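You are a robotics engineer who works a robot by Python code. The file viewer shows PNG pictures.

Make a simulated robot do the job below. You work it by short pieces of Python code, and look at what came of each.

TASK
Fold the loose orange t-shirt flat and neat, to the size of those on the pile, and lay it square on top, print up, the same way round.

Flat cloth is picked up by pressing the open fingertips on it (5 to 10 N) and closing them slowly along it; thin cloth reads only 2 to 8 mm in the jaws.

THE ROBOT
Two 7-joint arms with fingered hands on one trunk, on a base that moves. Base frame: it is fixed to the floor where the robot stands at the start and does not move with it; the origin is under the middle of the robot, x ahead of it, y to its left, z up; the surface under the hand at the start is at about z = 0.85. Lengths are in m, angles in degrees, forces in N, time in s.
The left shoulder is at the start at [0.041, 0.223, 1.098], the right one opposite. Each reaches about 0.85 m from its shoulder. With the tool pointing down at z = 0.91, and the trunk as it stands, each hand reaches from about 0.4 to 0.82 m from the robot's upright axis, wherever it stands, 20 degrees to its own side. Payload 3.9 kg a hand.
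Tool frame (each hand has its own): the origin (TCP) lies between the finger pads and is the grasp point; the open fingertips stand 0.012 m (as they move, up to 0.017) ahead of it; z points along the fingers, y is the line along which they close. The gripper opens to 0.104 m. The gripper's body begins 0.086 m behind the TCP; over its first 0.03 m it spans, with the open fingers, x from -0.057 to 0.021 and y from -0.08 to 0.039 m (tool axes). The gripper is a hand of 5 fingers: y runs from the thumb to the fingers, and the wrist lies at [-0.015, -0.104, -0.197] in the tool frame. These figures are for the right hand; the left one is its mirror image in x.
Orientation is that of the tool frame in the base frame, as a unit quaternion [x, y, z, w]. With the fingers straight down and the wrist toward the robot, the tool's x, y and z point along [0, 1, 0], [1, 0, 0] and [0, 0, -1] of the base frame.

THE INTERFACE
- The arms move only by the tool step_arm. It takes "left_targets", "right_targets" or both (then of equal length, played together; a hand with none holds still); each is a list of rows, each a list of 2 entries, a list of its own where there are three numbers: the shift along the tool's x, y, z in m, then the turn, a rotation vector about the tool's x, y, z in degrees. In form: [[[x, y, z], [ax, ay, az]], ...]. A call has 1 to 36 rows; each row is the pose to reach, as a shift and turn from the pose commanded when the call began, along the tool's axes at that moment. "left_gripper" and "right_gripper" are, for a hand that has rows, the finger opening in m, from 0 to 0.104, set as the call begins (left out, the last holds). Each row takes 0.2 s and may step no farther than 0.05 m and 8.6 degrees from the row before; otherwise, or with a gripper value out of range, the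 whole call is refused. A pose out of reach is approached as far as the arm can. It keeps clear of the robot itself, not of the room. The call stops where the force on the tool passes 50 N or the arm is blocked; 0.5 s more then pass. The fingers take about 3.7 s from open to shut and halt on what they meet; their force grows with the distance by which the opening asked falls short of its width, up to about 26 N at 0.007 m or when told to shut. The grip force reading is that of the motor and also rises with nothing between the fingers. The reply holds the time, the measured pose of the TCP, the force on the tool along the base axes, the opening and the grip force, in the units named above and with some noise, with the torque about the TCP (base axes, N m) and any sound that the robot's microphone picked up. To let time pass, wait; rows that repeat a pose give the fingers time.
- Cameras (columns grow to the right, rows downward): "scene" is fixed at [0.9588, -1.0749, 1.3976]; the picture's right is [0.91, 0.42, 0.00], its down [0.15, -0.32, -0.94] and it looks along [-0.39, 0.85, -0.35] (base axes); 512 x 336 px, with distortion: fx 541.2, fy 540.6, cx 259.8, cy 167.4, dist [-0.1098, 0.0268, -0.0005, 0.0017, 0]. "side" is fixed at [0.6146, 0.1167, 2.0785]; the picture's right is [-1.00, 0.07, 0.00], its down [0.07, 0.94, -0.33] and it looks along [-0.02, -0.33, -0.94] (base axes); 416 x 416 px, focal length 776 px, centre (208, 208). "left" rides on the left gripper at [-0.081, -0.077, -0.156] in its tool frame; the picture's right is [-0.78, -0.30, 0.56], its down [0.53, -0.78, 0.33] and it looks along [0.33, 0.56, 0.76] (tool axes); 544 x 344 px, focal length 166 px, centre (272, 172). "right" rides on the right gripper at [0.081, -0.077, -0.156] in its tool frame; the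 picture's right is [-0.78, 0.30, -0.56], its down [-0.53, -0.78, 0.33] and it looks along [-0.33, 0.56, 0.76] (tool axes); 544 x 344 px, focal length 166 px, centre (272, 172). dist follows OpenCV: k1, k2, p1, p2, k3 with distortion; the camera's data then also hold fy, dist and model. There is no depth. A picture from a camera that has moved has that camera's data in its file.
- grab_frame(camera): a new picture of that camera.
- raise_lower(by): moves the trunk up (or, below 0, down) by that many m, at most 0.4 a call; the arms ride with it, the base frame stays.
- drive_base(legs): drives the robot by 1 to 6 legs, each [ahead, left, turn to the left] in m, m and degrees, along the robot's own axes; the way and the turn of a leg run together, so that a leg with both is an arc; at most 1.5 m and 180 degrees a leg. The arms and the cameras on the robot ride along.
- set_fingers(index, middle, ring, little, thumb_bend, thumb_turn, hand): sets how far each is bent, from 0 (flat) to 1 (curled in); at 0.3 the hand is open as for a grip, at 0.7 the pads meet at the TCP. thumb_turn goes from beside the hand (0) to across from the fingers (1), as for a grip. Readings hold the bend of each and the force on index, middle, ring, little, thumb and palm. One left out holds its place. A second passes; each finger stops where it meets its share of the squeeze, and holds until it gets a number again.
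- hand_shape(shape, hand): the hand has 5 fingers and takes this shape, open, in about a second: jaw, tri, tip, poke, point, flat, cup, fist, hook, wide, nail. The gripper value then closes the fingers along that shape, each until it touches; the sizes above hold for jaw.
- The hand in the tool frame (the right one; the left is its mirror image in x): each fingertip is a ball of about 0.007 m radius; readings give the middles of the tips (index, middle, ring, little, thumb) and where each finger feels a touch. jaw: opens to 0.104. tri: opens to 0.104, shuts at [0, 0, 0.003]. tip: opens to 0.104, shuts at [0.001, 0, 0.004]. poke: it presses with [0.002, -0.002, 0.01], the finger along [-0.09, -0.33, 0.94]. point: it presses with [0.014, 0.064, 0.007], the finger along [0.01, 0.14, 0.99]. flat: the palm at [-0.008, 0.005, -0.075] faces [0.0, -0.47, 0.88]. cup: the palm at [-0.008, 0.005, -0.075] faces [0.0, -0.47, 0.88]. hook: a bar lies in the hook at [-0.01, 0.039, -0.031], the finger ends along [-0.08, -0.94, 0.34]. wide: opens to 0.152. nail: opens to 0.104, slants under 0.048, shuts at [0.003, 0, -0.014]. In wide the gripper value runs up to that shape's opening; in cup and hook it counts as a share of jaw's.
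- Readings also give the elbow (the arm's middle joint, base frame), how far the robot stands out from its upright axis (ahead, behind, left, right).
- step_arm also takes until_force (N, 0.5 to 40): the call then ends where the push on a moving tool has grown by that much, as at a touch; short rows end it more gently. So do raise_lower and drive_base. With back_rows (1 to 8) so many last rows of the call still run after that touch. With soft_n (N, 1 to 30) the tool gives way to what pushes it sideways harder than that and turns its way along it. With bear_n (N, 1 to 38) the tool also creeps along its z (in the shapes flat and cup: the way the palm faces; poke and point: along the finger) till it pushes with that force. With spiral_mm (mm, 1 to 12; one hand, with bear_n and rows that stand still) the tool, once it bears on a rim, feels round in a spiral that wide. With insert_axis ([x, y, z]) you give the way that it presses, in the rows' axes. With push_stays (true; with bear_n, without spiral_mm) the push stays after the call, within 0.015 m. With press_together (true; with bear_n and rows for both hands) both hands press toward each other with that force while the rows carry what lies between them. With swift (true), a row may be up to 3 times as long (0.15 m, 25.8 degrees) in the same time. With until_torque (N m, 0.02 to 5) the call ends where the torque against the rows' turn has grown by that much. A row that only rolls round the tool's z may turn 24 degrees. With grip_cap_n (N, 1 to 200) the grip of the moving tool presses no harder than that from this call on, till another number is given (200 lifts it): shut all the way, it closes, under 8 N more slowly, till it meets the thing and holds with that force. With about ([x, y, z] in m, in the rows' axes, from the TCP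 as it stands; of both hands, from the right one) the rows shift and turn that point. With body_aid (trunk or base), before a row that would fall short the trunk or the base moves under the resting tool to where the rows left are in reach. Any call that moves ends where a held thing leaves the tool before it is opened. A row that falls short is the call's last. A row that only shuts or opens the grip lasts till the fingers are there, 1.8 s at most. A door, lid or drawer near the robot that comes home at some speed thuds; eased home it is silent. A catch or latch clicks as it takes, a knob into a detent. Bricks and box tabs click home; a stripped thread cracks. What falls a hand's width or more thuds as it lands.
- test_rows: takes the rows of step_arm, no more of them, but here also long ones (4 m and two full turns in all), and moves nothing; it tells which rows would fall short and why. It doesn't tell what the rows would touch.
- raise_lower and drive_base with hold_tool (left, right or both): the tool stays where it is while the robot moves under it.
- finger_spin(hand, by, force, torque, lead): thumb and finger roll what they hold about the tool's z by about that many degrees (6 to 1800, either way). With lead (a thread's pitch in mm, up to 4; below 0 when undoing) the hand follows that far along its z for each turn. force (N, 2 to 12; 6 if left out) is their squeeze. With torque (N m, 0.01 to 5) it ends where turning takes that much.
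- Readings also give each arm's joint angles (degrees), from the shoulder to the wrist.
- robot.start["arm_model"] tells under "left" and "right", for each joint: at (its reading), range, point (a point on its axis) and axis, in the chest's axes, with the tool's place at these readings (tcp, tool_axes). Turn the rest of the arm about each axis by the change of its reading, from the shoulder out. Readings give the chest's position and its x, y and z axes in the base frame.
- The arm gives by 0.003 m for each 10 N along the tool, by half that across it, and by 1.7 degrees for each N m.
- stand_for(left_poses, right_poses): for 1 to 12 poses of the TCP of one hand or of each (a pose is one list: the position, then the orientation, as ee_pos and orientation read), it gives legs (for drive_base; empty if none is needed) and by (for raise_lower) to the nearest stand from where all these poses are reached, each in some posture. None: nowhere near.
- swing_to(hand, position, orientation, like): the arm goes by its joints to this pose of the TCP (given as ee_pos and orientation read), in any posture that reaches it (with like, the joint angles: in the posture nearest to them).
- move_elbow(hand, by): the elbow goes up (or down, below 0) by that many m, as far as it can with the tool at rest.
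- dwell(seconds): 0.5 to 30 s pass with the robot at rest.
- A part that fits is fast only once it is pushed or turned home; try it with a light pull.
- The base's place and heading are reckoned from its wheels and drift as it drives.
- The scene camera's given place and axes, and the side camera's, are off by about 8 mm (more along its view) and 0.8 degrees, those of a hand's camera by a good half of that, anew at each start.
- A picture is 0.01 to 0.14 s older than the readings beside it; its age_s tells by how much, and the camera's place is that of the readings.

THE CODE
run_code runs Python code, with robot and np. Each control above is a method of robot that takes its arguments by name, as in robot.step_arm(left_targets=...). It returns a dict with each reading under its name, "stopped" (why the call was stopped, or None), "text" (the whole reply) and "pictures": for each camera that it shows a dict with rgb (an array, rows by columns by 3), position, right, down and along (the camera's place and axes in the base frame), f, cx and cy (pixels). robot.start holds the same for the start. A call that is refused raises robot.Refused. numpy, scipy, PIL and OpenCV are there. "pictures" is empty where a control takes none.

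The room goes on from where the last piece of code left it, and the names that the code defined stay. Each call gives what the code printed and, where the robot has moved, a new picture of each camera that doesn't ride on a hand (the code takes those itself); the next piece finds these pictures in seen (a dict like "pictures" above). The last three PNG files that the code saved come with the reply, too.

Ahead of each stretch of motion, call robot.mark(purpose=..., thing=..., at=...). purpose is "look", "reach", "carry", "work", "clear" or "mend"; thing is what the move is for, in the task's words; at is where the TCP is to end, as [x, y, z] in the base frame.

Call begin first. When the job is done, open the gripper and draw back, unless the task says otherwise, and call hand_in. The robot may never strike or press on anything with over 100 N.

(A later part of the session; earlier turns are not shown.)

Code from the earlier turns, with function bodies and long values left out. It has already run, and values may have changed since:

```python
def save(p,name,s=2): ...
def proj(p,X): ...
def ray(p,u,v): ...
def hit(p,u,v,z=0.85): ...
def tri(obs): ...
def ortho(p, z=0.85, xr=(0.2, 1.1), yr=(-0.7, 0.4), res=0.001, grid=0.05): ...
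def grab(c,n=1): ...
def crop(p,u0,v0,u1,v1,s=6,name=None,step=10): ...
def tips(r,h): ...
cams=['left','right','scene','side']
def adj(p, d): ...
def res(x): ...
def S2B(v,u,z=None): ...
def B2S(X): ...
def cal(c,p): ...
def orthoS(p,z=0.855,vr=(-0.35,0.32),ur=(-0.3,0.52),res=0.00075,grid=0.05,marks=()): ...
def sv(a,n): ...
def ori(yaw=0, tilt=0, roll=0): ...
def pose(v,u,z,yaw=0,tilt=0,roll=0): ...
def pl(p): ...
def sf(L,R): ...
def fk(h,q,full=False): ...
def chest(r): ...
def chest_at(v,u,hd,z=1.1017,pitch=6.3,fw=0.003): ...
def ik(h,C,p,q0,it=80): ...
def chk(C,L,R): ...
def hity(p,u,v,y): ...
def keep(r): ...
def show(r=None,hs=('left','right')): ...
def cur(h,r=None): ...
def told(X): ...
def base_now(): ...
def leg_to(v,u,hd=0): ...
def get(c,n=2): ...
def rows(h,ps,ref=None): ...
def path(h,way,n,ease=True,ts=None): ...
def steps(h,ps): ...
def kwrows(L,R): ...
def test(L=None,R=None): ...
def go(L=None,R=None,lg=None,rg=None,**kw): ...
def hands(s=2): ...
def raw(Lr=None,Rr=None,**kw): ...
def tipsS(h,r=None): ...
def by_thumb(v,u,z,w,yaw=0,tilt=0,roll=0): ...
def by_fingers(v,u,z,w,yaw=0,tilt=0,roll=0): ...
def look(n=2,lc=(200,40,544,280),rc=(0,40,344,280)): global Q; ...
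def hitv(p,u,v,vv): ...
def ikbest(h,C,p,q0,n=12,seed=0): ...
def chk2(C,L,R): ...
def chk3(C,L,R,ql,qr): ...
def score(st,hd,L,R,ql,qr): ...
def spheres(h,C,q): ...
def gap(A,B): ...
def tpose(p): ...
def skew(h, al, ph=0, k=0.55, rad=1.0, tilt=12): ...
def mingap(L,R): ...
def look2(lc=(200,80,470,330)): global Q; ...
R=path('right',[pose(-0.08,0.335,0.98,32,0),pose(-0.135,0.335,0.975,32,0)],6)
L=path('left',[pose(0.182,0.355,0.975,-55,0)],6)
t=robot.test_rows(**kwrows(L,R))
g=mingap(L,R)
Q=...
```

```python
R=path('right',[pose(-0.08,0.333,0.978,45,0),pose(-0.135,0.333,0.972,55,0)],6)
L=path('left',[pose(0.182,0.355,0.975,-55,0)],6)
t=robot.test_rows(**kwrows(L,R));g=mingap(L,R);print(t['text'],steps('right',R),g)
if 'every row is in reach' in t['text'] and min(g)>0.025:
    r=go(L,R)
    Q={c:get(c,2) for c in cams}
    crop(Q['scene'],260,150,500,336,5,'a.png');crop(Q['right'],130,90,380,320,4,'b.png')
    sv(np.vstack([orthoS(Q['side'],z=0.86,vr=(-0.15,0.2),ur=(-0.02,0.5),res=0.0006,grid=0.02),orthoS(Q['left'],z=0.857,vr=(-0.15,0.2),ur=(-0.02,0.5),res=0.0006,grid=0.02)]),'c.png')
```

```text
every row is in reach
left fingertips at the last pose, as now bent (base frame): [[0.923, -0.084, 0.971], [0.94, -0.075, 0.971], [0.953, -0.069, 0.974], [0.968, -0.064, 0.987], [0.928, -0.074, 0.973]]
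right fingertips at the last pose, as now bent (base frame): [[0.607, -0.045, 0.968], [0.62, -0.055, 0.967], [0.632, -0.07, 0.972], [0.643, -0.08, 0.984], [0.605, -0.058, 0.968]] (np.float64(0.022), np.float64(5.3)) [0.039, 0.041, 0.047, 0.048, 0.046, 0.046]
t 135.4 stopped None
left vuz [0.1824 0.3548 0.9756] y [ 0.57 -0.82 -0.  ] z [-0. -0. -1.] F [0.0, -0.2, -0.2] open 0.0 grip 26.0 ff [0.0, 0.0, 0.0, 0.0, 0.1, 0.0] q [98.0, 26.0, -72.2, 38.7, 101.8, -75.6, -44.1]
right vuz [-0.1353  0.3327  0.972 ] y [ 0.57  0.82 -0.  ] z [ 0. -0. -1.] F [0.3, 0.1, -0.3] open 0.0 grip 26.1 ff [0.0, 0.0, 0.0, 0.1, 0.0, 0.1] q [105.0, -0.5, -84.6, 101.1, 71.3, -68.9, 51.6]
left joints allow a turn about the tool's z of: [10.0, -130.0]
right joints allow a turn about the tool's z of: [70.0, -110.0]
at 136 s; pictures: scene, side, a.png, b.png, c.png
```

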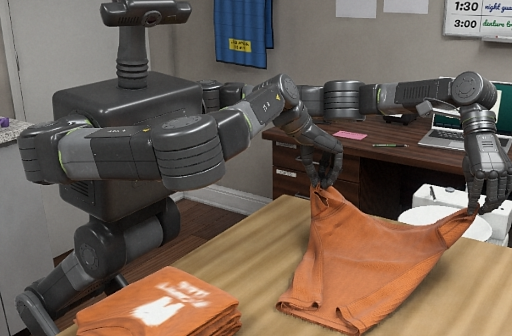

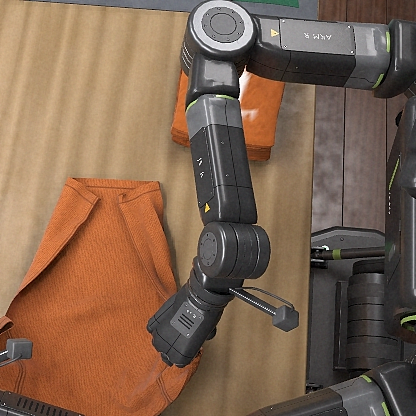

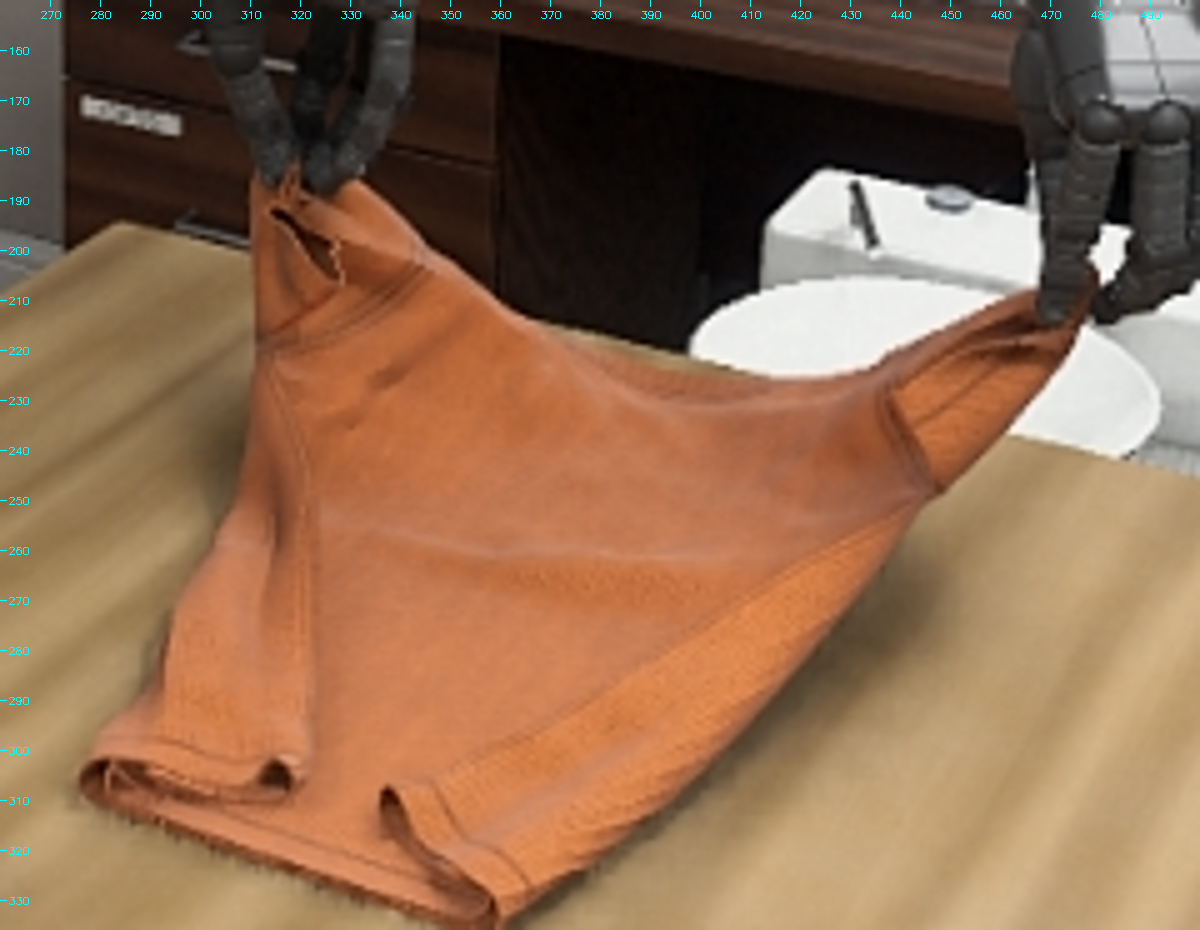

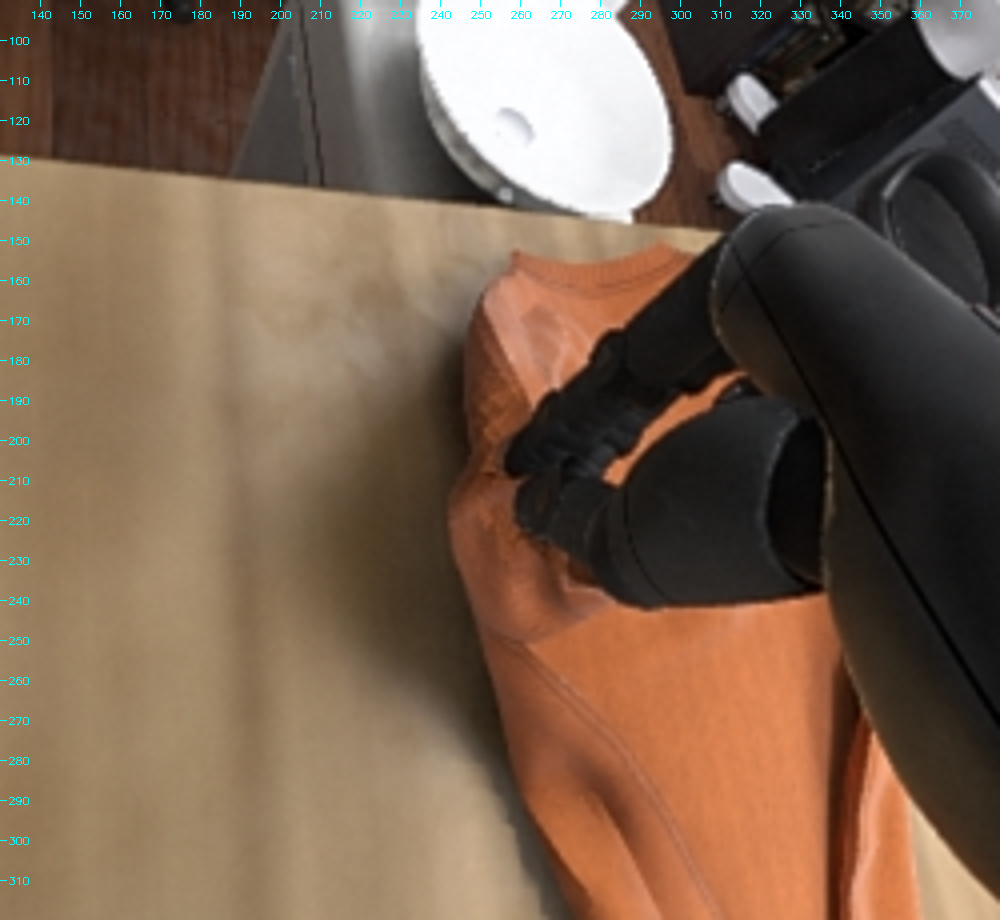

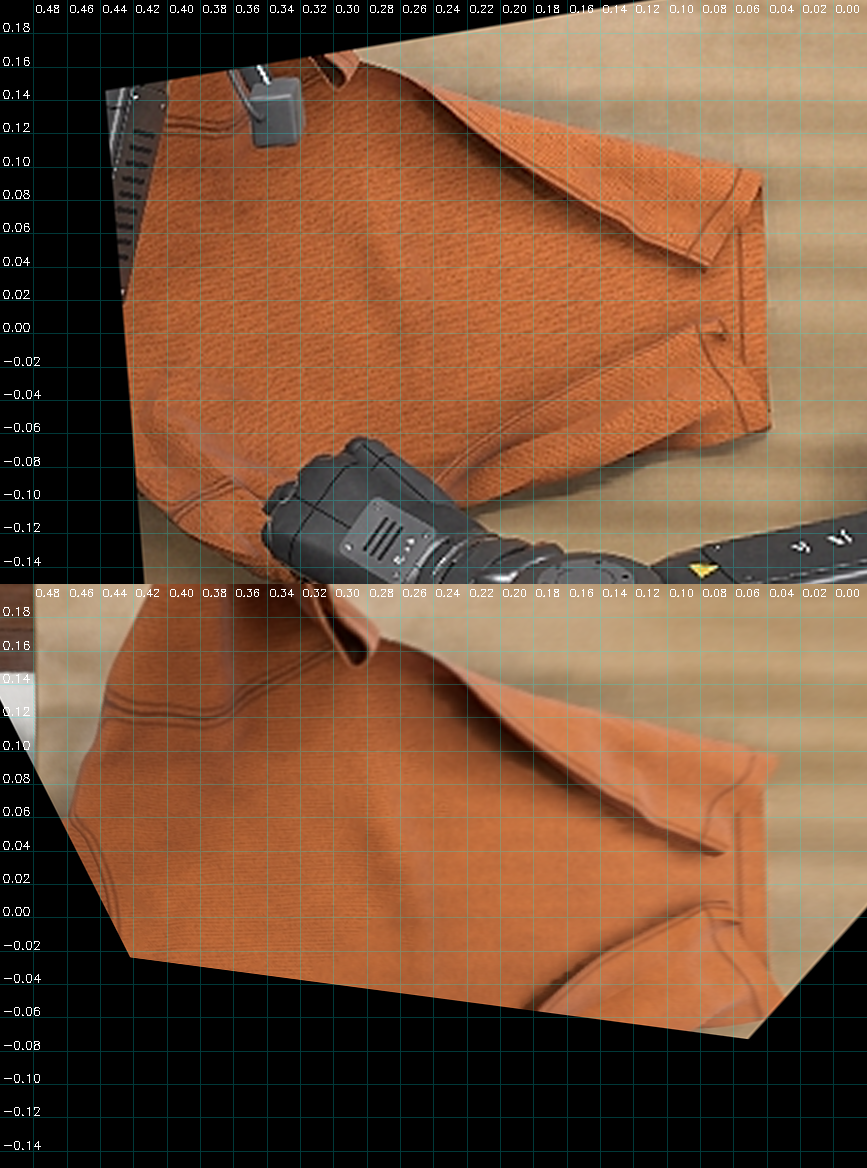

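```python
R=path('right',[pose(-0.08,0.332,0.978,45,-3),pose(-0.015,0.330,0.945,32,-8),pose(0.022,0.328,0.897,25,-12)],10)
L=path('left',[pose(0.172,0.362,0.955,-55,0),pose(0.172,0.362,0.954,-55,0)],10,ts=[0,0.4,1])
t=robot.test_rows(**kwrows(L,R));g=mingap(L,R);print(t['text'],steps('right',R),g)
def look3():
    global Q
    Q={c:get(c,2) for c in cams}
    crop(Q['scene'],260,170,500,336,5,'a.png')
    sv(orthoS(Q['side'],z=0.862,vr=(-0.14,0.16),ur=(-0.02,0.48),res=0.00045,grid=0.02),'b.png')
    sv(np.hstack([orthoS(Q[c],z=0.862,vr=(-0.14,0.16),ur=(0.2,0.5),res=0.0005,grid=0.02) for c in('left','right')]),'c.png')
if 'every row is in reach' in t['text'] and min(g)>0.015:
    robot.mark(purpose='mend',thing='fold the near side of the orange t-shirt in again',at=told(S2B(0.04,0.328,0.88)))
    r=go(L,R);look3()
```

```text
every row is in reach
left fingertips at the last pose, as now bent (base frame): [[0.914, -0.076, 0.95], [0.931, -0.066, 0.95], [0.944, -0.06, 0.953], [0.959, -0.055, 0.966], [0.919, -0.065, 0.952]]
right fingertips at the last pose, as now bent (base frame): [[0.764, -0.073, 0.893], [0.77, -0.088, 0.892], [0.774, -0.107, 0.897], [0.781, -0.121, 0.909], [0.757, -0.084, 0.896]] (np.float64(0.025), np.float64(4.5)) [0.048, 0.055, 0.065, 0.067, 0.051, 0.041, 0.039, 0.037, 0.035, 0.036]
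t 138.2 stopped None
left vuz [0.1719 0.3627 0.9541] y [ 0.58 -0.82  0.  ] z [-0. -0. -1.] F [0.1, -0.1, -0.2] open 0.0 grip 26.4 ff [0.1, 0.0, 0.0, 0.0, 0.0, 0.1] q [94.9, 30.5, -72.3, 46.5, 101.2, -73.0, -41.3]
right vuz [0.0223 0.3291 0.897 ] y [ 0.88  0.41 -0.21] z [-0.19 -0.09 -0.98] F [-0.5, -0.2, -0.1] open 0.0 grip 25.9 ff [0.1, 0.1, 0.0, 0.0, 0.0, 0.1] q [100.1, -13.3, -93.1, 57.1, 77.0, -71.4, 48.1]
left joints allow a turn about the tool's z of: [10.0, -120.0]
right joints allow a turn about the tool's z of: [30.0, -60.0]
at 139 s; pictures: scene, side, a.png, b.png, c.png
```

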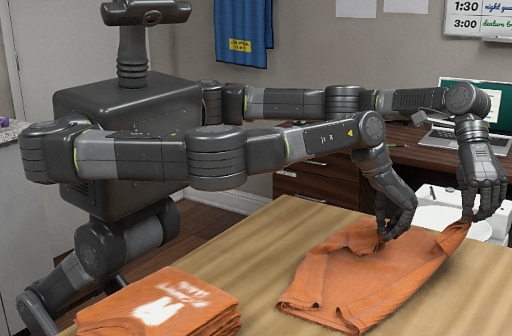

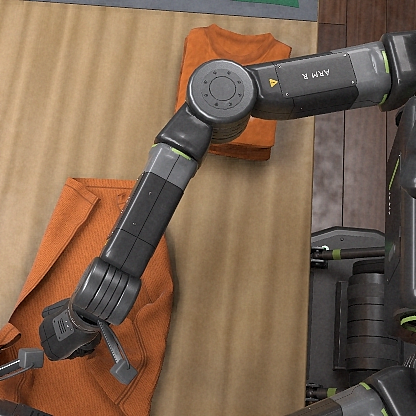

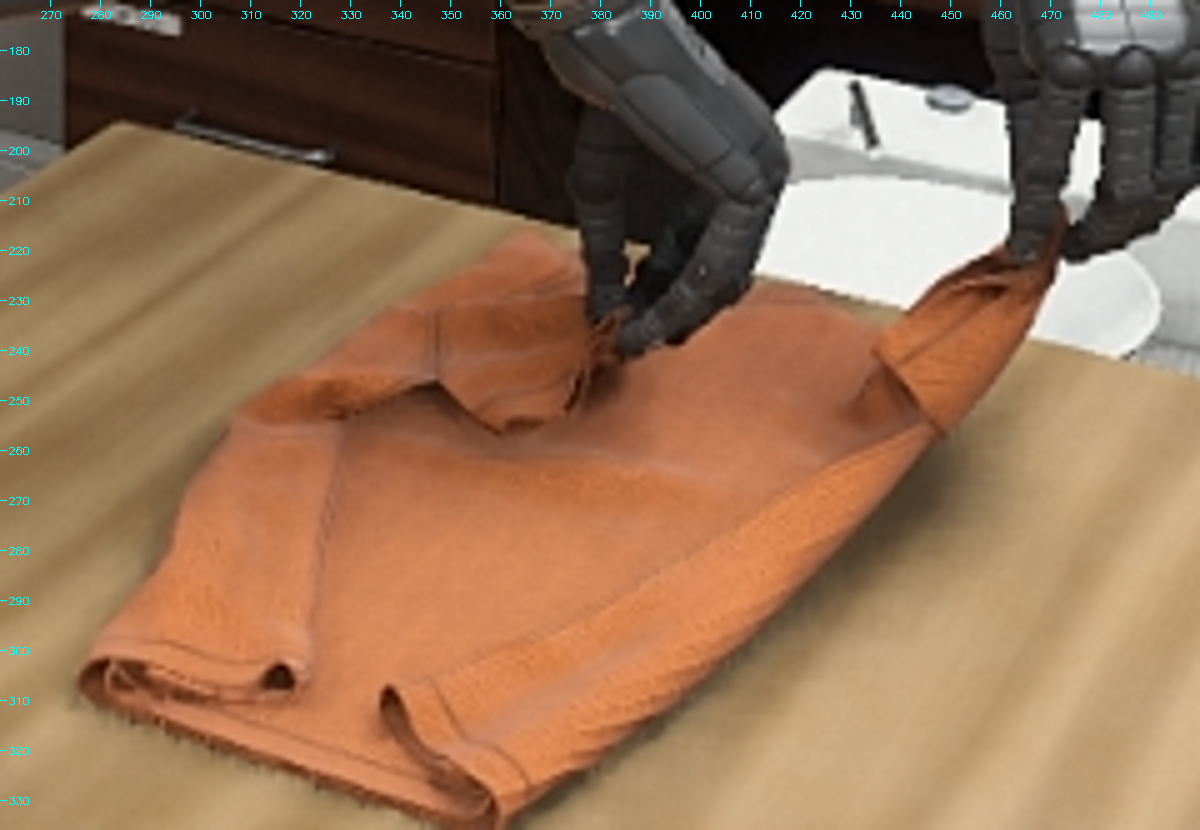

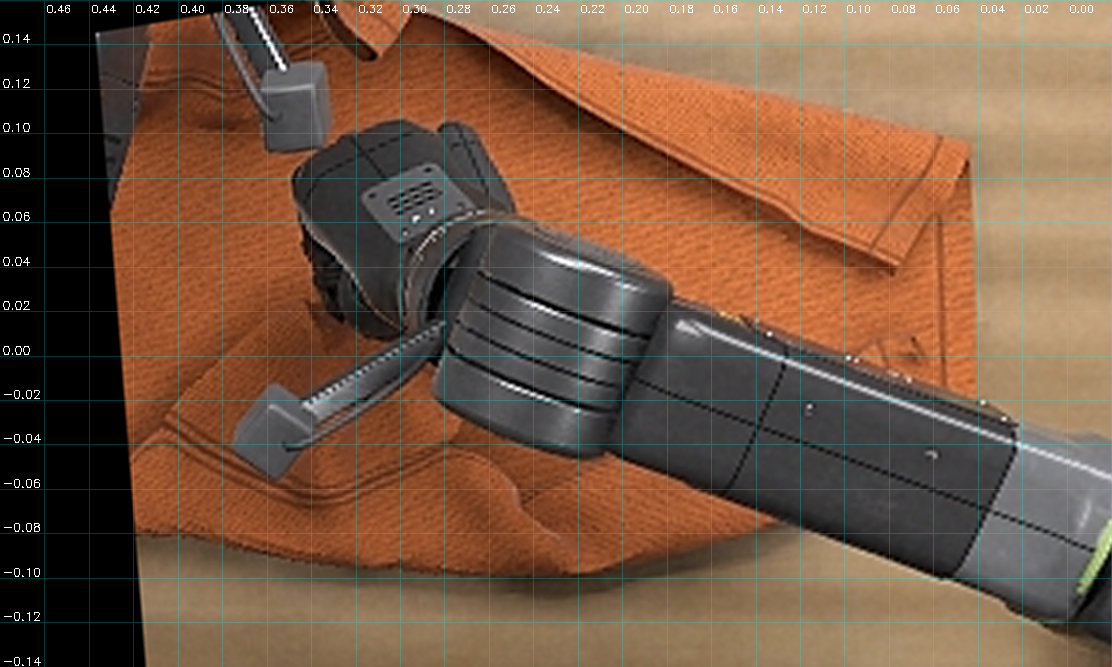

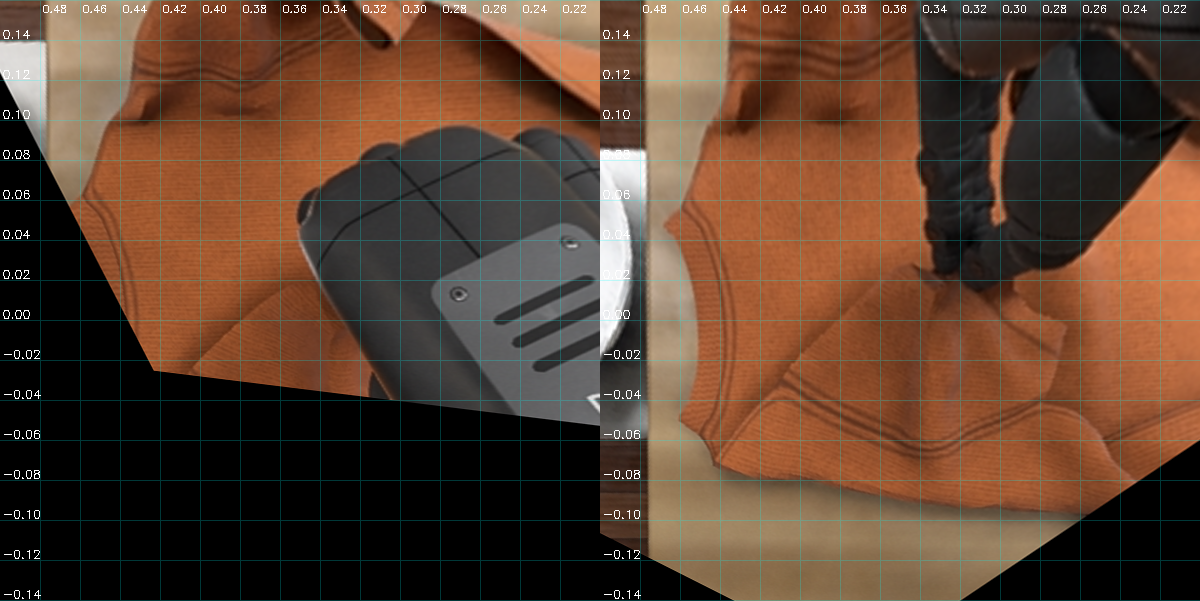

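```python
R=path('right',[pose(0.045,0.338,0.878,25,-12)],4)
g=mingap(None,R);print(g)
if min(g)>0.012:
    r=go(None,R);look3()
```

```text
[0.038, 0.034, 0.029, 0.026]
t 139.7 stopped None
left vuz [0.1719 0.3626 0.9537] y [ 0.58 -0.82 -0.  ] z [-0. -0. -1.] F [0.1, -0.2, -0.2] open 0.0 grip 26.4 ff [0.0, 0.0, 0.1, 0.0, 0.0, 0.0] q [94.9, 30.4, -72.3, 46.5, 101.2, -73.0, -41.3]
right vuz [0.0452 0.3376 0.8778] y [ 0.89  0.42 -0.21] z [-0.19 -0.09 -0.98] F [-0.4, 0.3, 0.0] open 0.0 grip 25.8 ff [0.1, 0.0, 0.1, 0.1, 0.0, 0.0] q [97.3, -17.5, -93.2, 46.6, 76.6, -68.7, 42.0]
right joints allow a turn about the tool's z of: [10.0, -50.0]
at 140 s; pictures: scene, side, a.png, b.png, c.png
```

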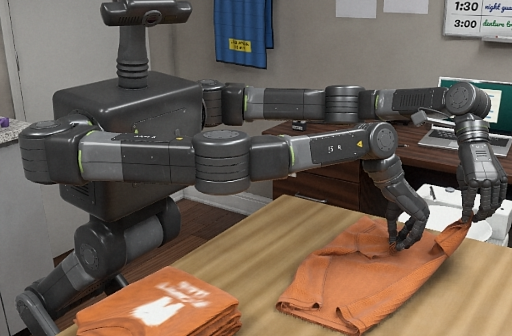

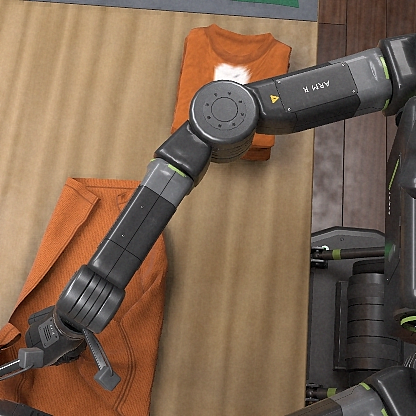

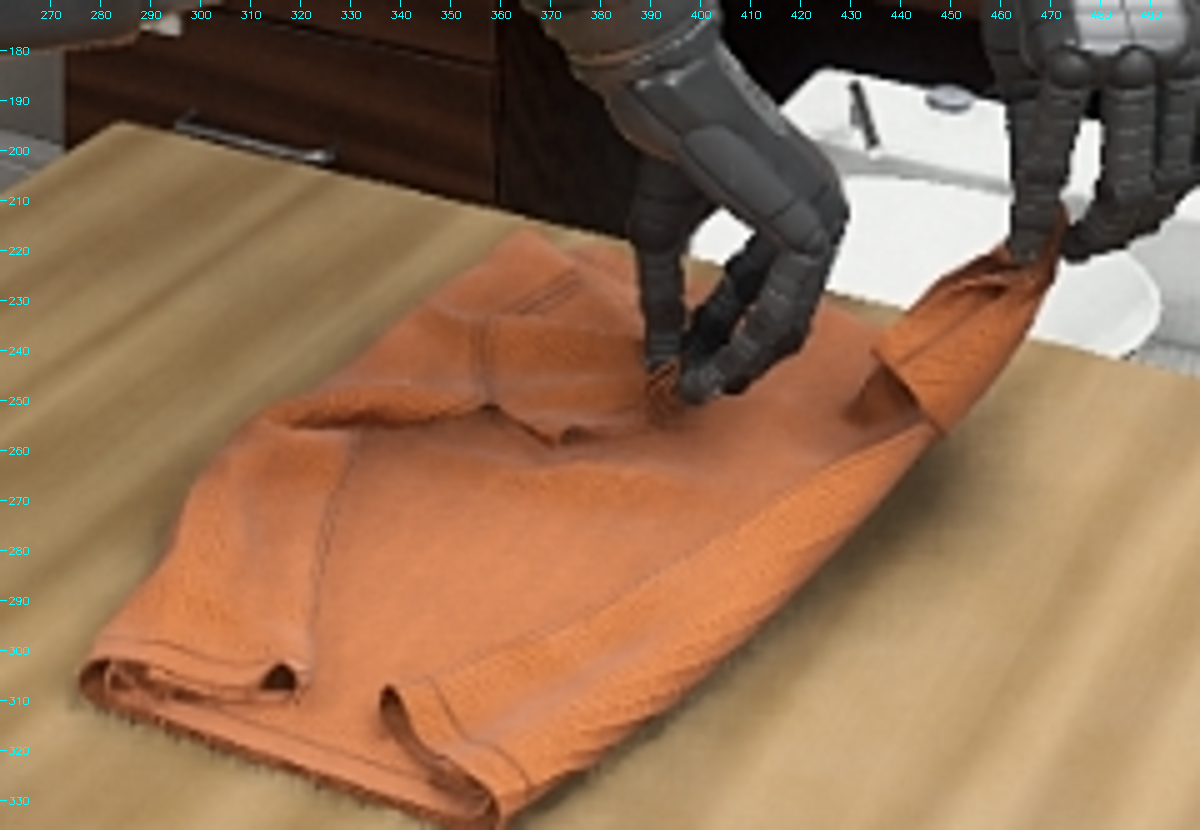

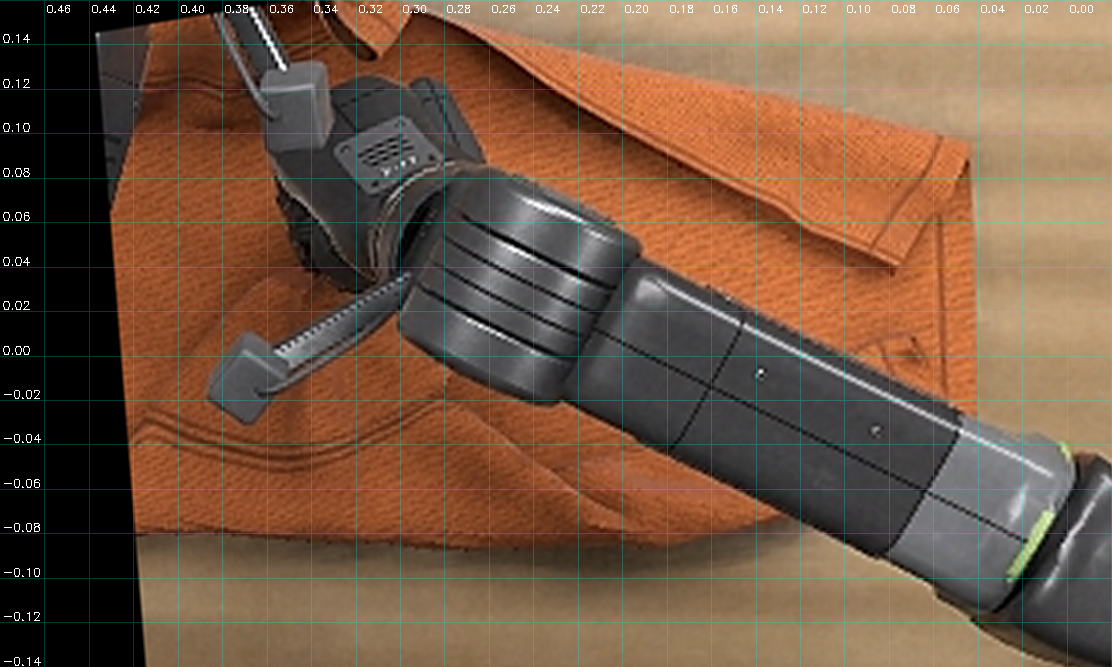

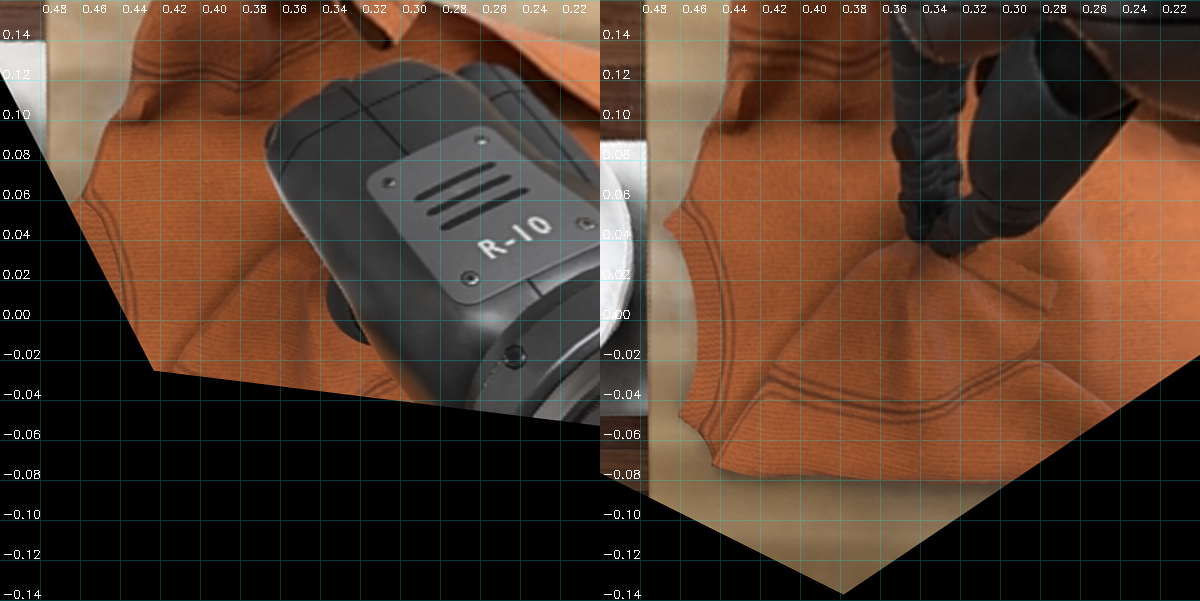

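```python
show()
look3()
```

```text
t 139.7 stopped None
left vuz [0.1719 0.3626 0.9537] y [ 0.58 -0.82 -0.  ] z [-0. -0. -1.] F [0.1, -0.2, -0.2] open 0.0 grip 26.4 ff [0.0, 0.0, 0.1, 0.0, 0.0, 0.0] q [94.9, 30.4, -72.3, 46.5, 101.2, -73.0, -41.3]
right vuz [0.0452 0.3376 0.8778] y [ 0.89  0.42 -0.21] z [-0.19 -0.09 -0.98] F [-0.4, 0.3, 0.0] open 0.0 grip 25.8 ff [0.1, 0.0, 0.1, 0.1, 0.0, 0.0] q [97.3, -17.5, -93.2, 46.6, 76.6, -68.7, 42.0]
at 140 s; pictures: a.png, b.png, c.png
```

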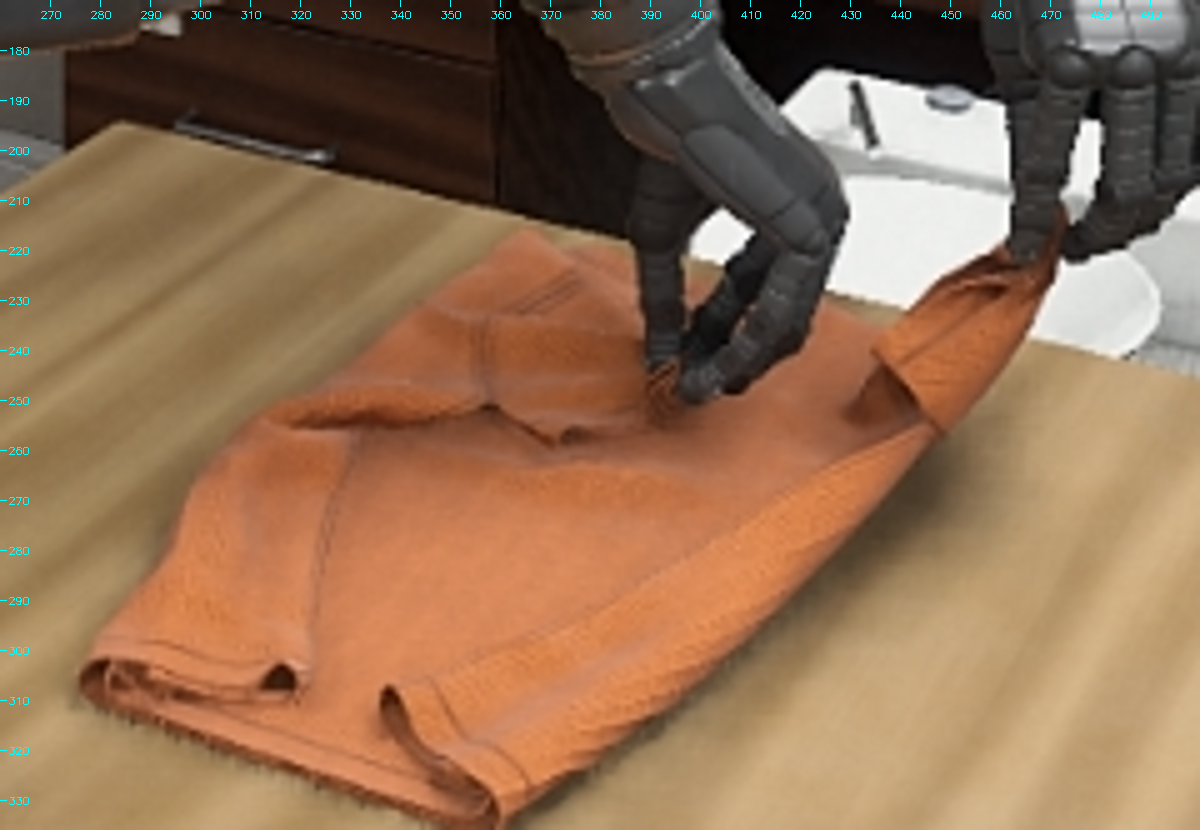

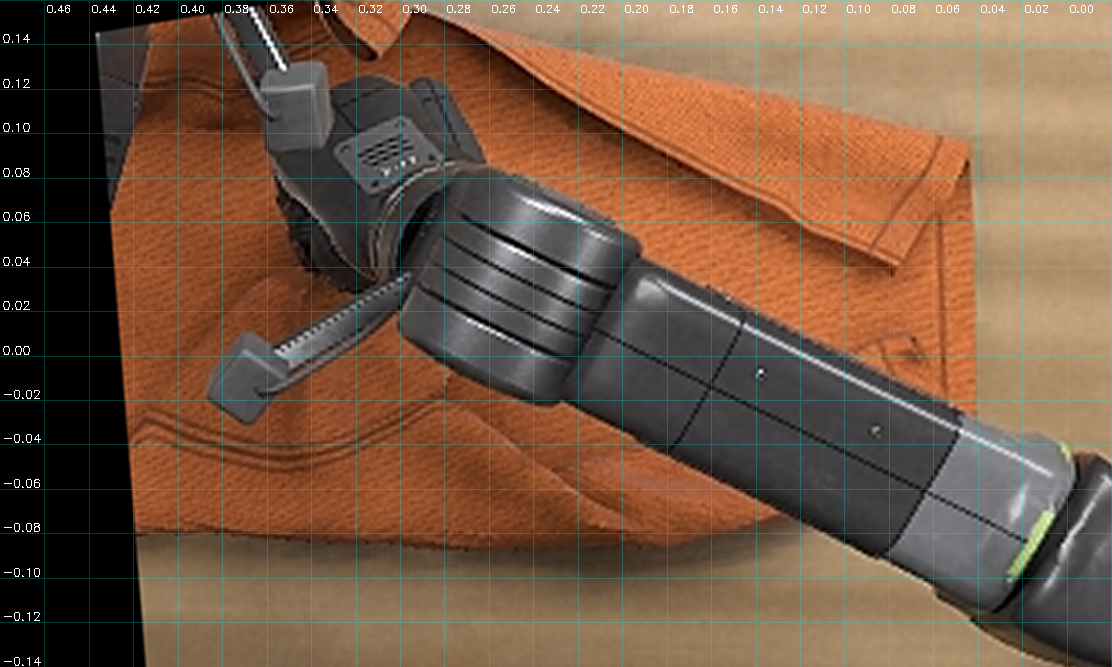

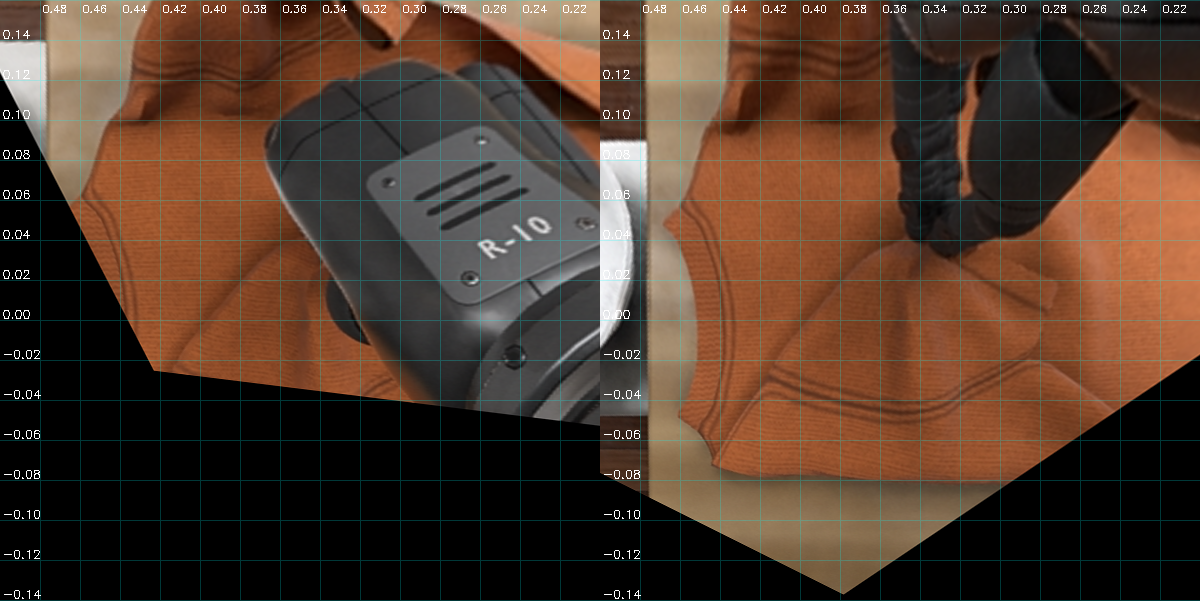

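```python
print(tipsS('right'))
robot.mark(purpose='clear',thing='near sleeve of the orange t-shirt',at=[float(x) for x in S2B(0.045,0.335,0.92)])
p0=cur('right')
R1=[p0,(p0[0]+[0,0,0.002],p0[1]),(p0[0]+[0,0,0.004],p0[1]),(p0[0]+[0,0,0.007],p0[1])]+[(p0[0]+[0,0,z],p0[1]) for z in (0.013,0.022,0.034,0.045)]
print(mingap(None,R1))
r=go(R=R1,rg=0.028)
look3()
```

```text
[[0.04217119 0.34435284 0.87357254]
 [0.05088583 0.32999293 0.87239865]
 [0.05701765 0.31266373 0.87791225]
 [0.06713125 0.29986049 0.88879903]
 [0.03708934 0.33225336 0.87635052]]
[0.025, 0.025, 0.025, 0.024, 0.024, 0.022, 0.015, 0.011]
t 142.4 stopped None
left vuz [0.1717 0.3627 0.9538] y [ 0.58 -0.82  0.  ] z [-0. -0. -1.] F [0.1, -0.2, -0.3] open 0.0 grip 26.3 ff [0.1, 0.1, 0.0, 0.0, 0.0, 0.0] q [94.9, 30.4, -72.3, 46.4, 101.2, -73.0, -41.3]
right vuz [0.0451 0.3379 0.9235] y [ 0.89  0.42 -0.2 ] z [-0.19 -0.09 -0.98] F [-0.2, -0.2, 0.0] open 0.0284 grip 0.1 ff [0.1, 0.1, 0.0, 0.0, 0.0, 0.1] q [101.2, -17.7, -89.6, 45.9, 78.1, -72.7, 40.5]
right joints allow a turn about the tool's z of: [10.0, -50.0]
at 142 s; pictures: scene, side, a.png, b.png, c.png
```

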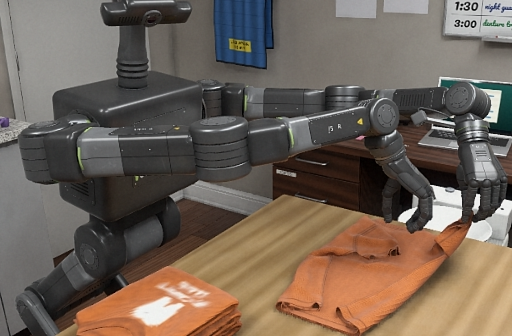

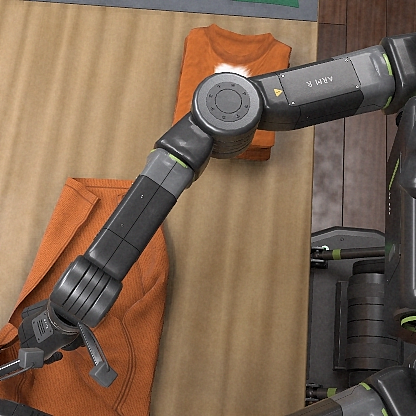

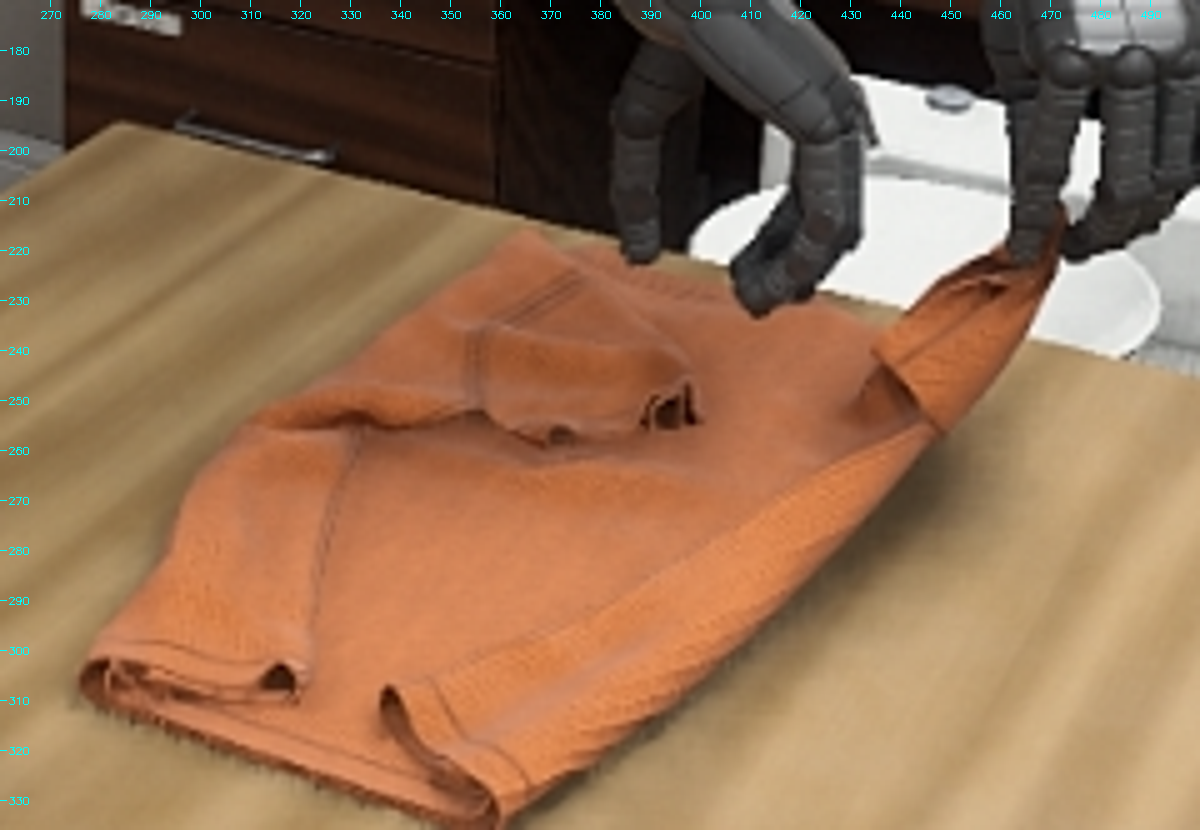

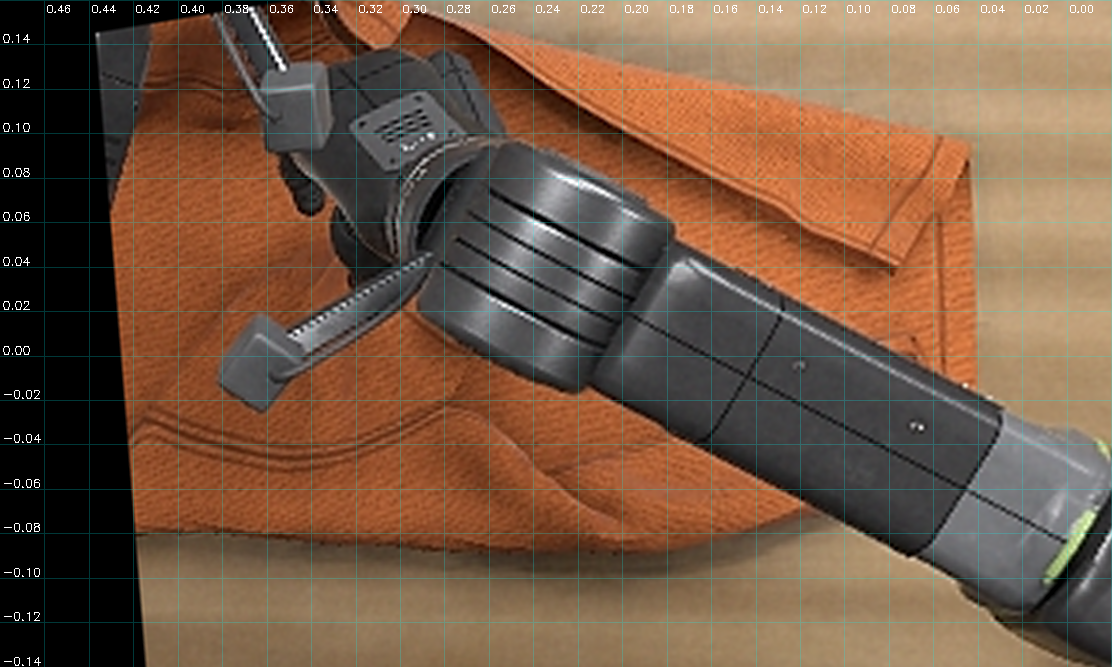

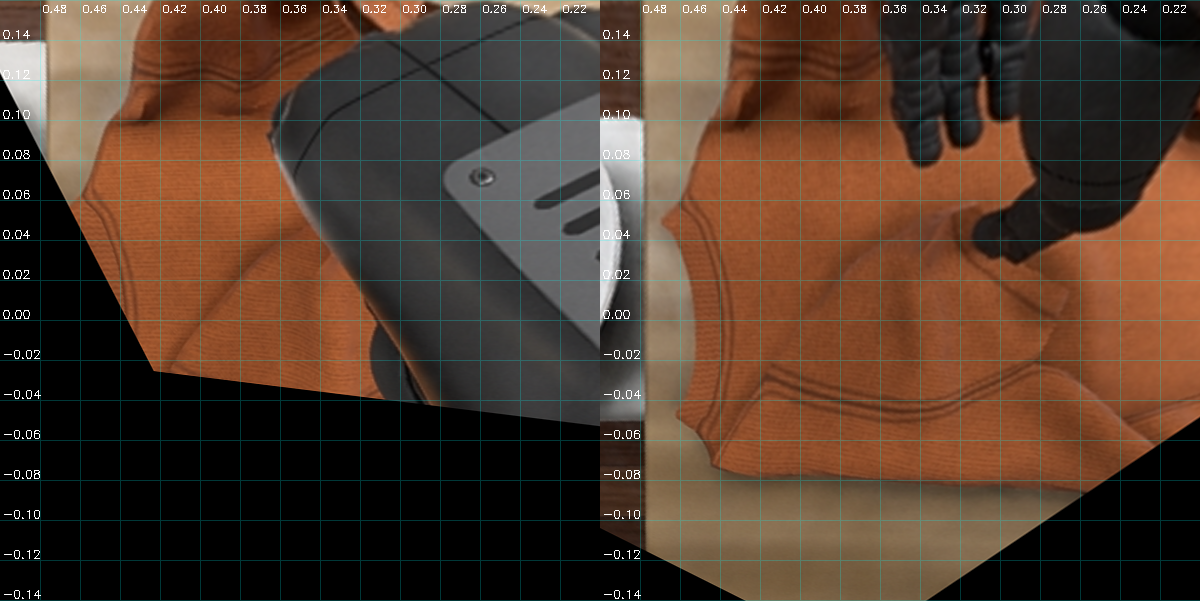

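```python
R1=path('right',[pose(0.03,0.22,0.93,25,-6),pose(0.003,0.09,0.905,15,0)],10)
print(steps('right',R1),mingap(None,R1))
t=robot.test_rows(**kwrows(None,R1));print(t['text'][:600])
```

```text
(np.float64(0.031), np.float64(2.7)) [0.026, 0.049, 0.068, 0.09, 0.116, 0.145, 0.173, 0.197, 0.217, 0.232]
every row is in reach
right fingertips at the last pose, as now bent (base frame): [[0.728, -0.305, 0.9], [0.73, -0.322, 0.9], [0.732, -0.339, 0.904], [0.736, -0.353, 0.916], [0.686, -0.315, 0.901]]
at 142 s; pictures: scene, side
```

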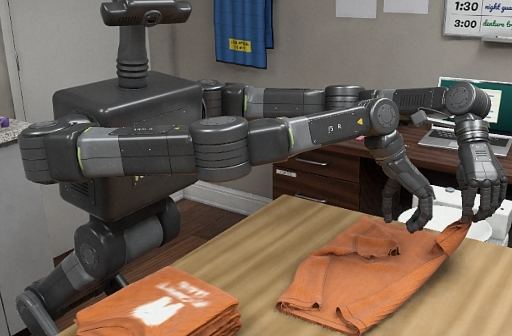

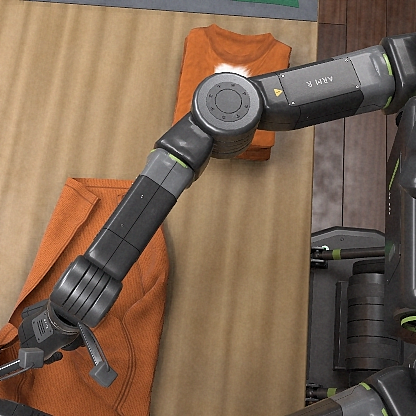

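```python
robot.mark(purpose='reach',thing='near hem corner of the orange t-shirt',at=[float(x) for x in S2B(0.003,0.09,0.905)])
r=go(R=R1)
Q={c:get(c,3) for c in cams}
crop(Q['scene'],260,230,400,336,8,'a.png')
sv(orthoS(Q['side'],z=0.862,vr=(-0.14,0.16),ur=(-0.02,0.48),res=0.00045,grid=0.02),'b.png')
sv(crop(Q['right'],100,40,400,300,4),'c.png')
```

```text
t 144.9 stopped None
left vuz [0.1718 0.3619 0.9538] y [ 0.58 -0.82 -0.  ] z [-0. -0. -1.] F [0.1, -0.3, 0.0] open 0.0 grip 25.8 ff [0.0, 0.0, 0.0, 0.1, 0.1, 0.0] q [94.9, 30.4, -72.2, 46.2, 101.2, -73.0, -41.5]
right vuz [0.0022 0.0893 0.9043] y [0.97 0.26 0.  ] z [-0.    0.01 -1.  ] F [0.2, 1.1, 0.2] open 0.0284 grip 0.2 ff [0.0, 0.0, 0.0, 0.0, 0.0, 0.0] q [102.5, 32.6, -96.7, 111.0, 58.9, -69.7, 71.0]
right joints allow a turn about the tool's z of: [130.0, -200.0]
at 145 s; pictures: scene, side, a.png, b.png, c.png
```

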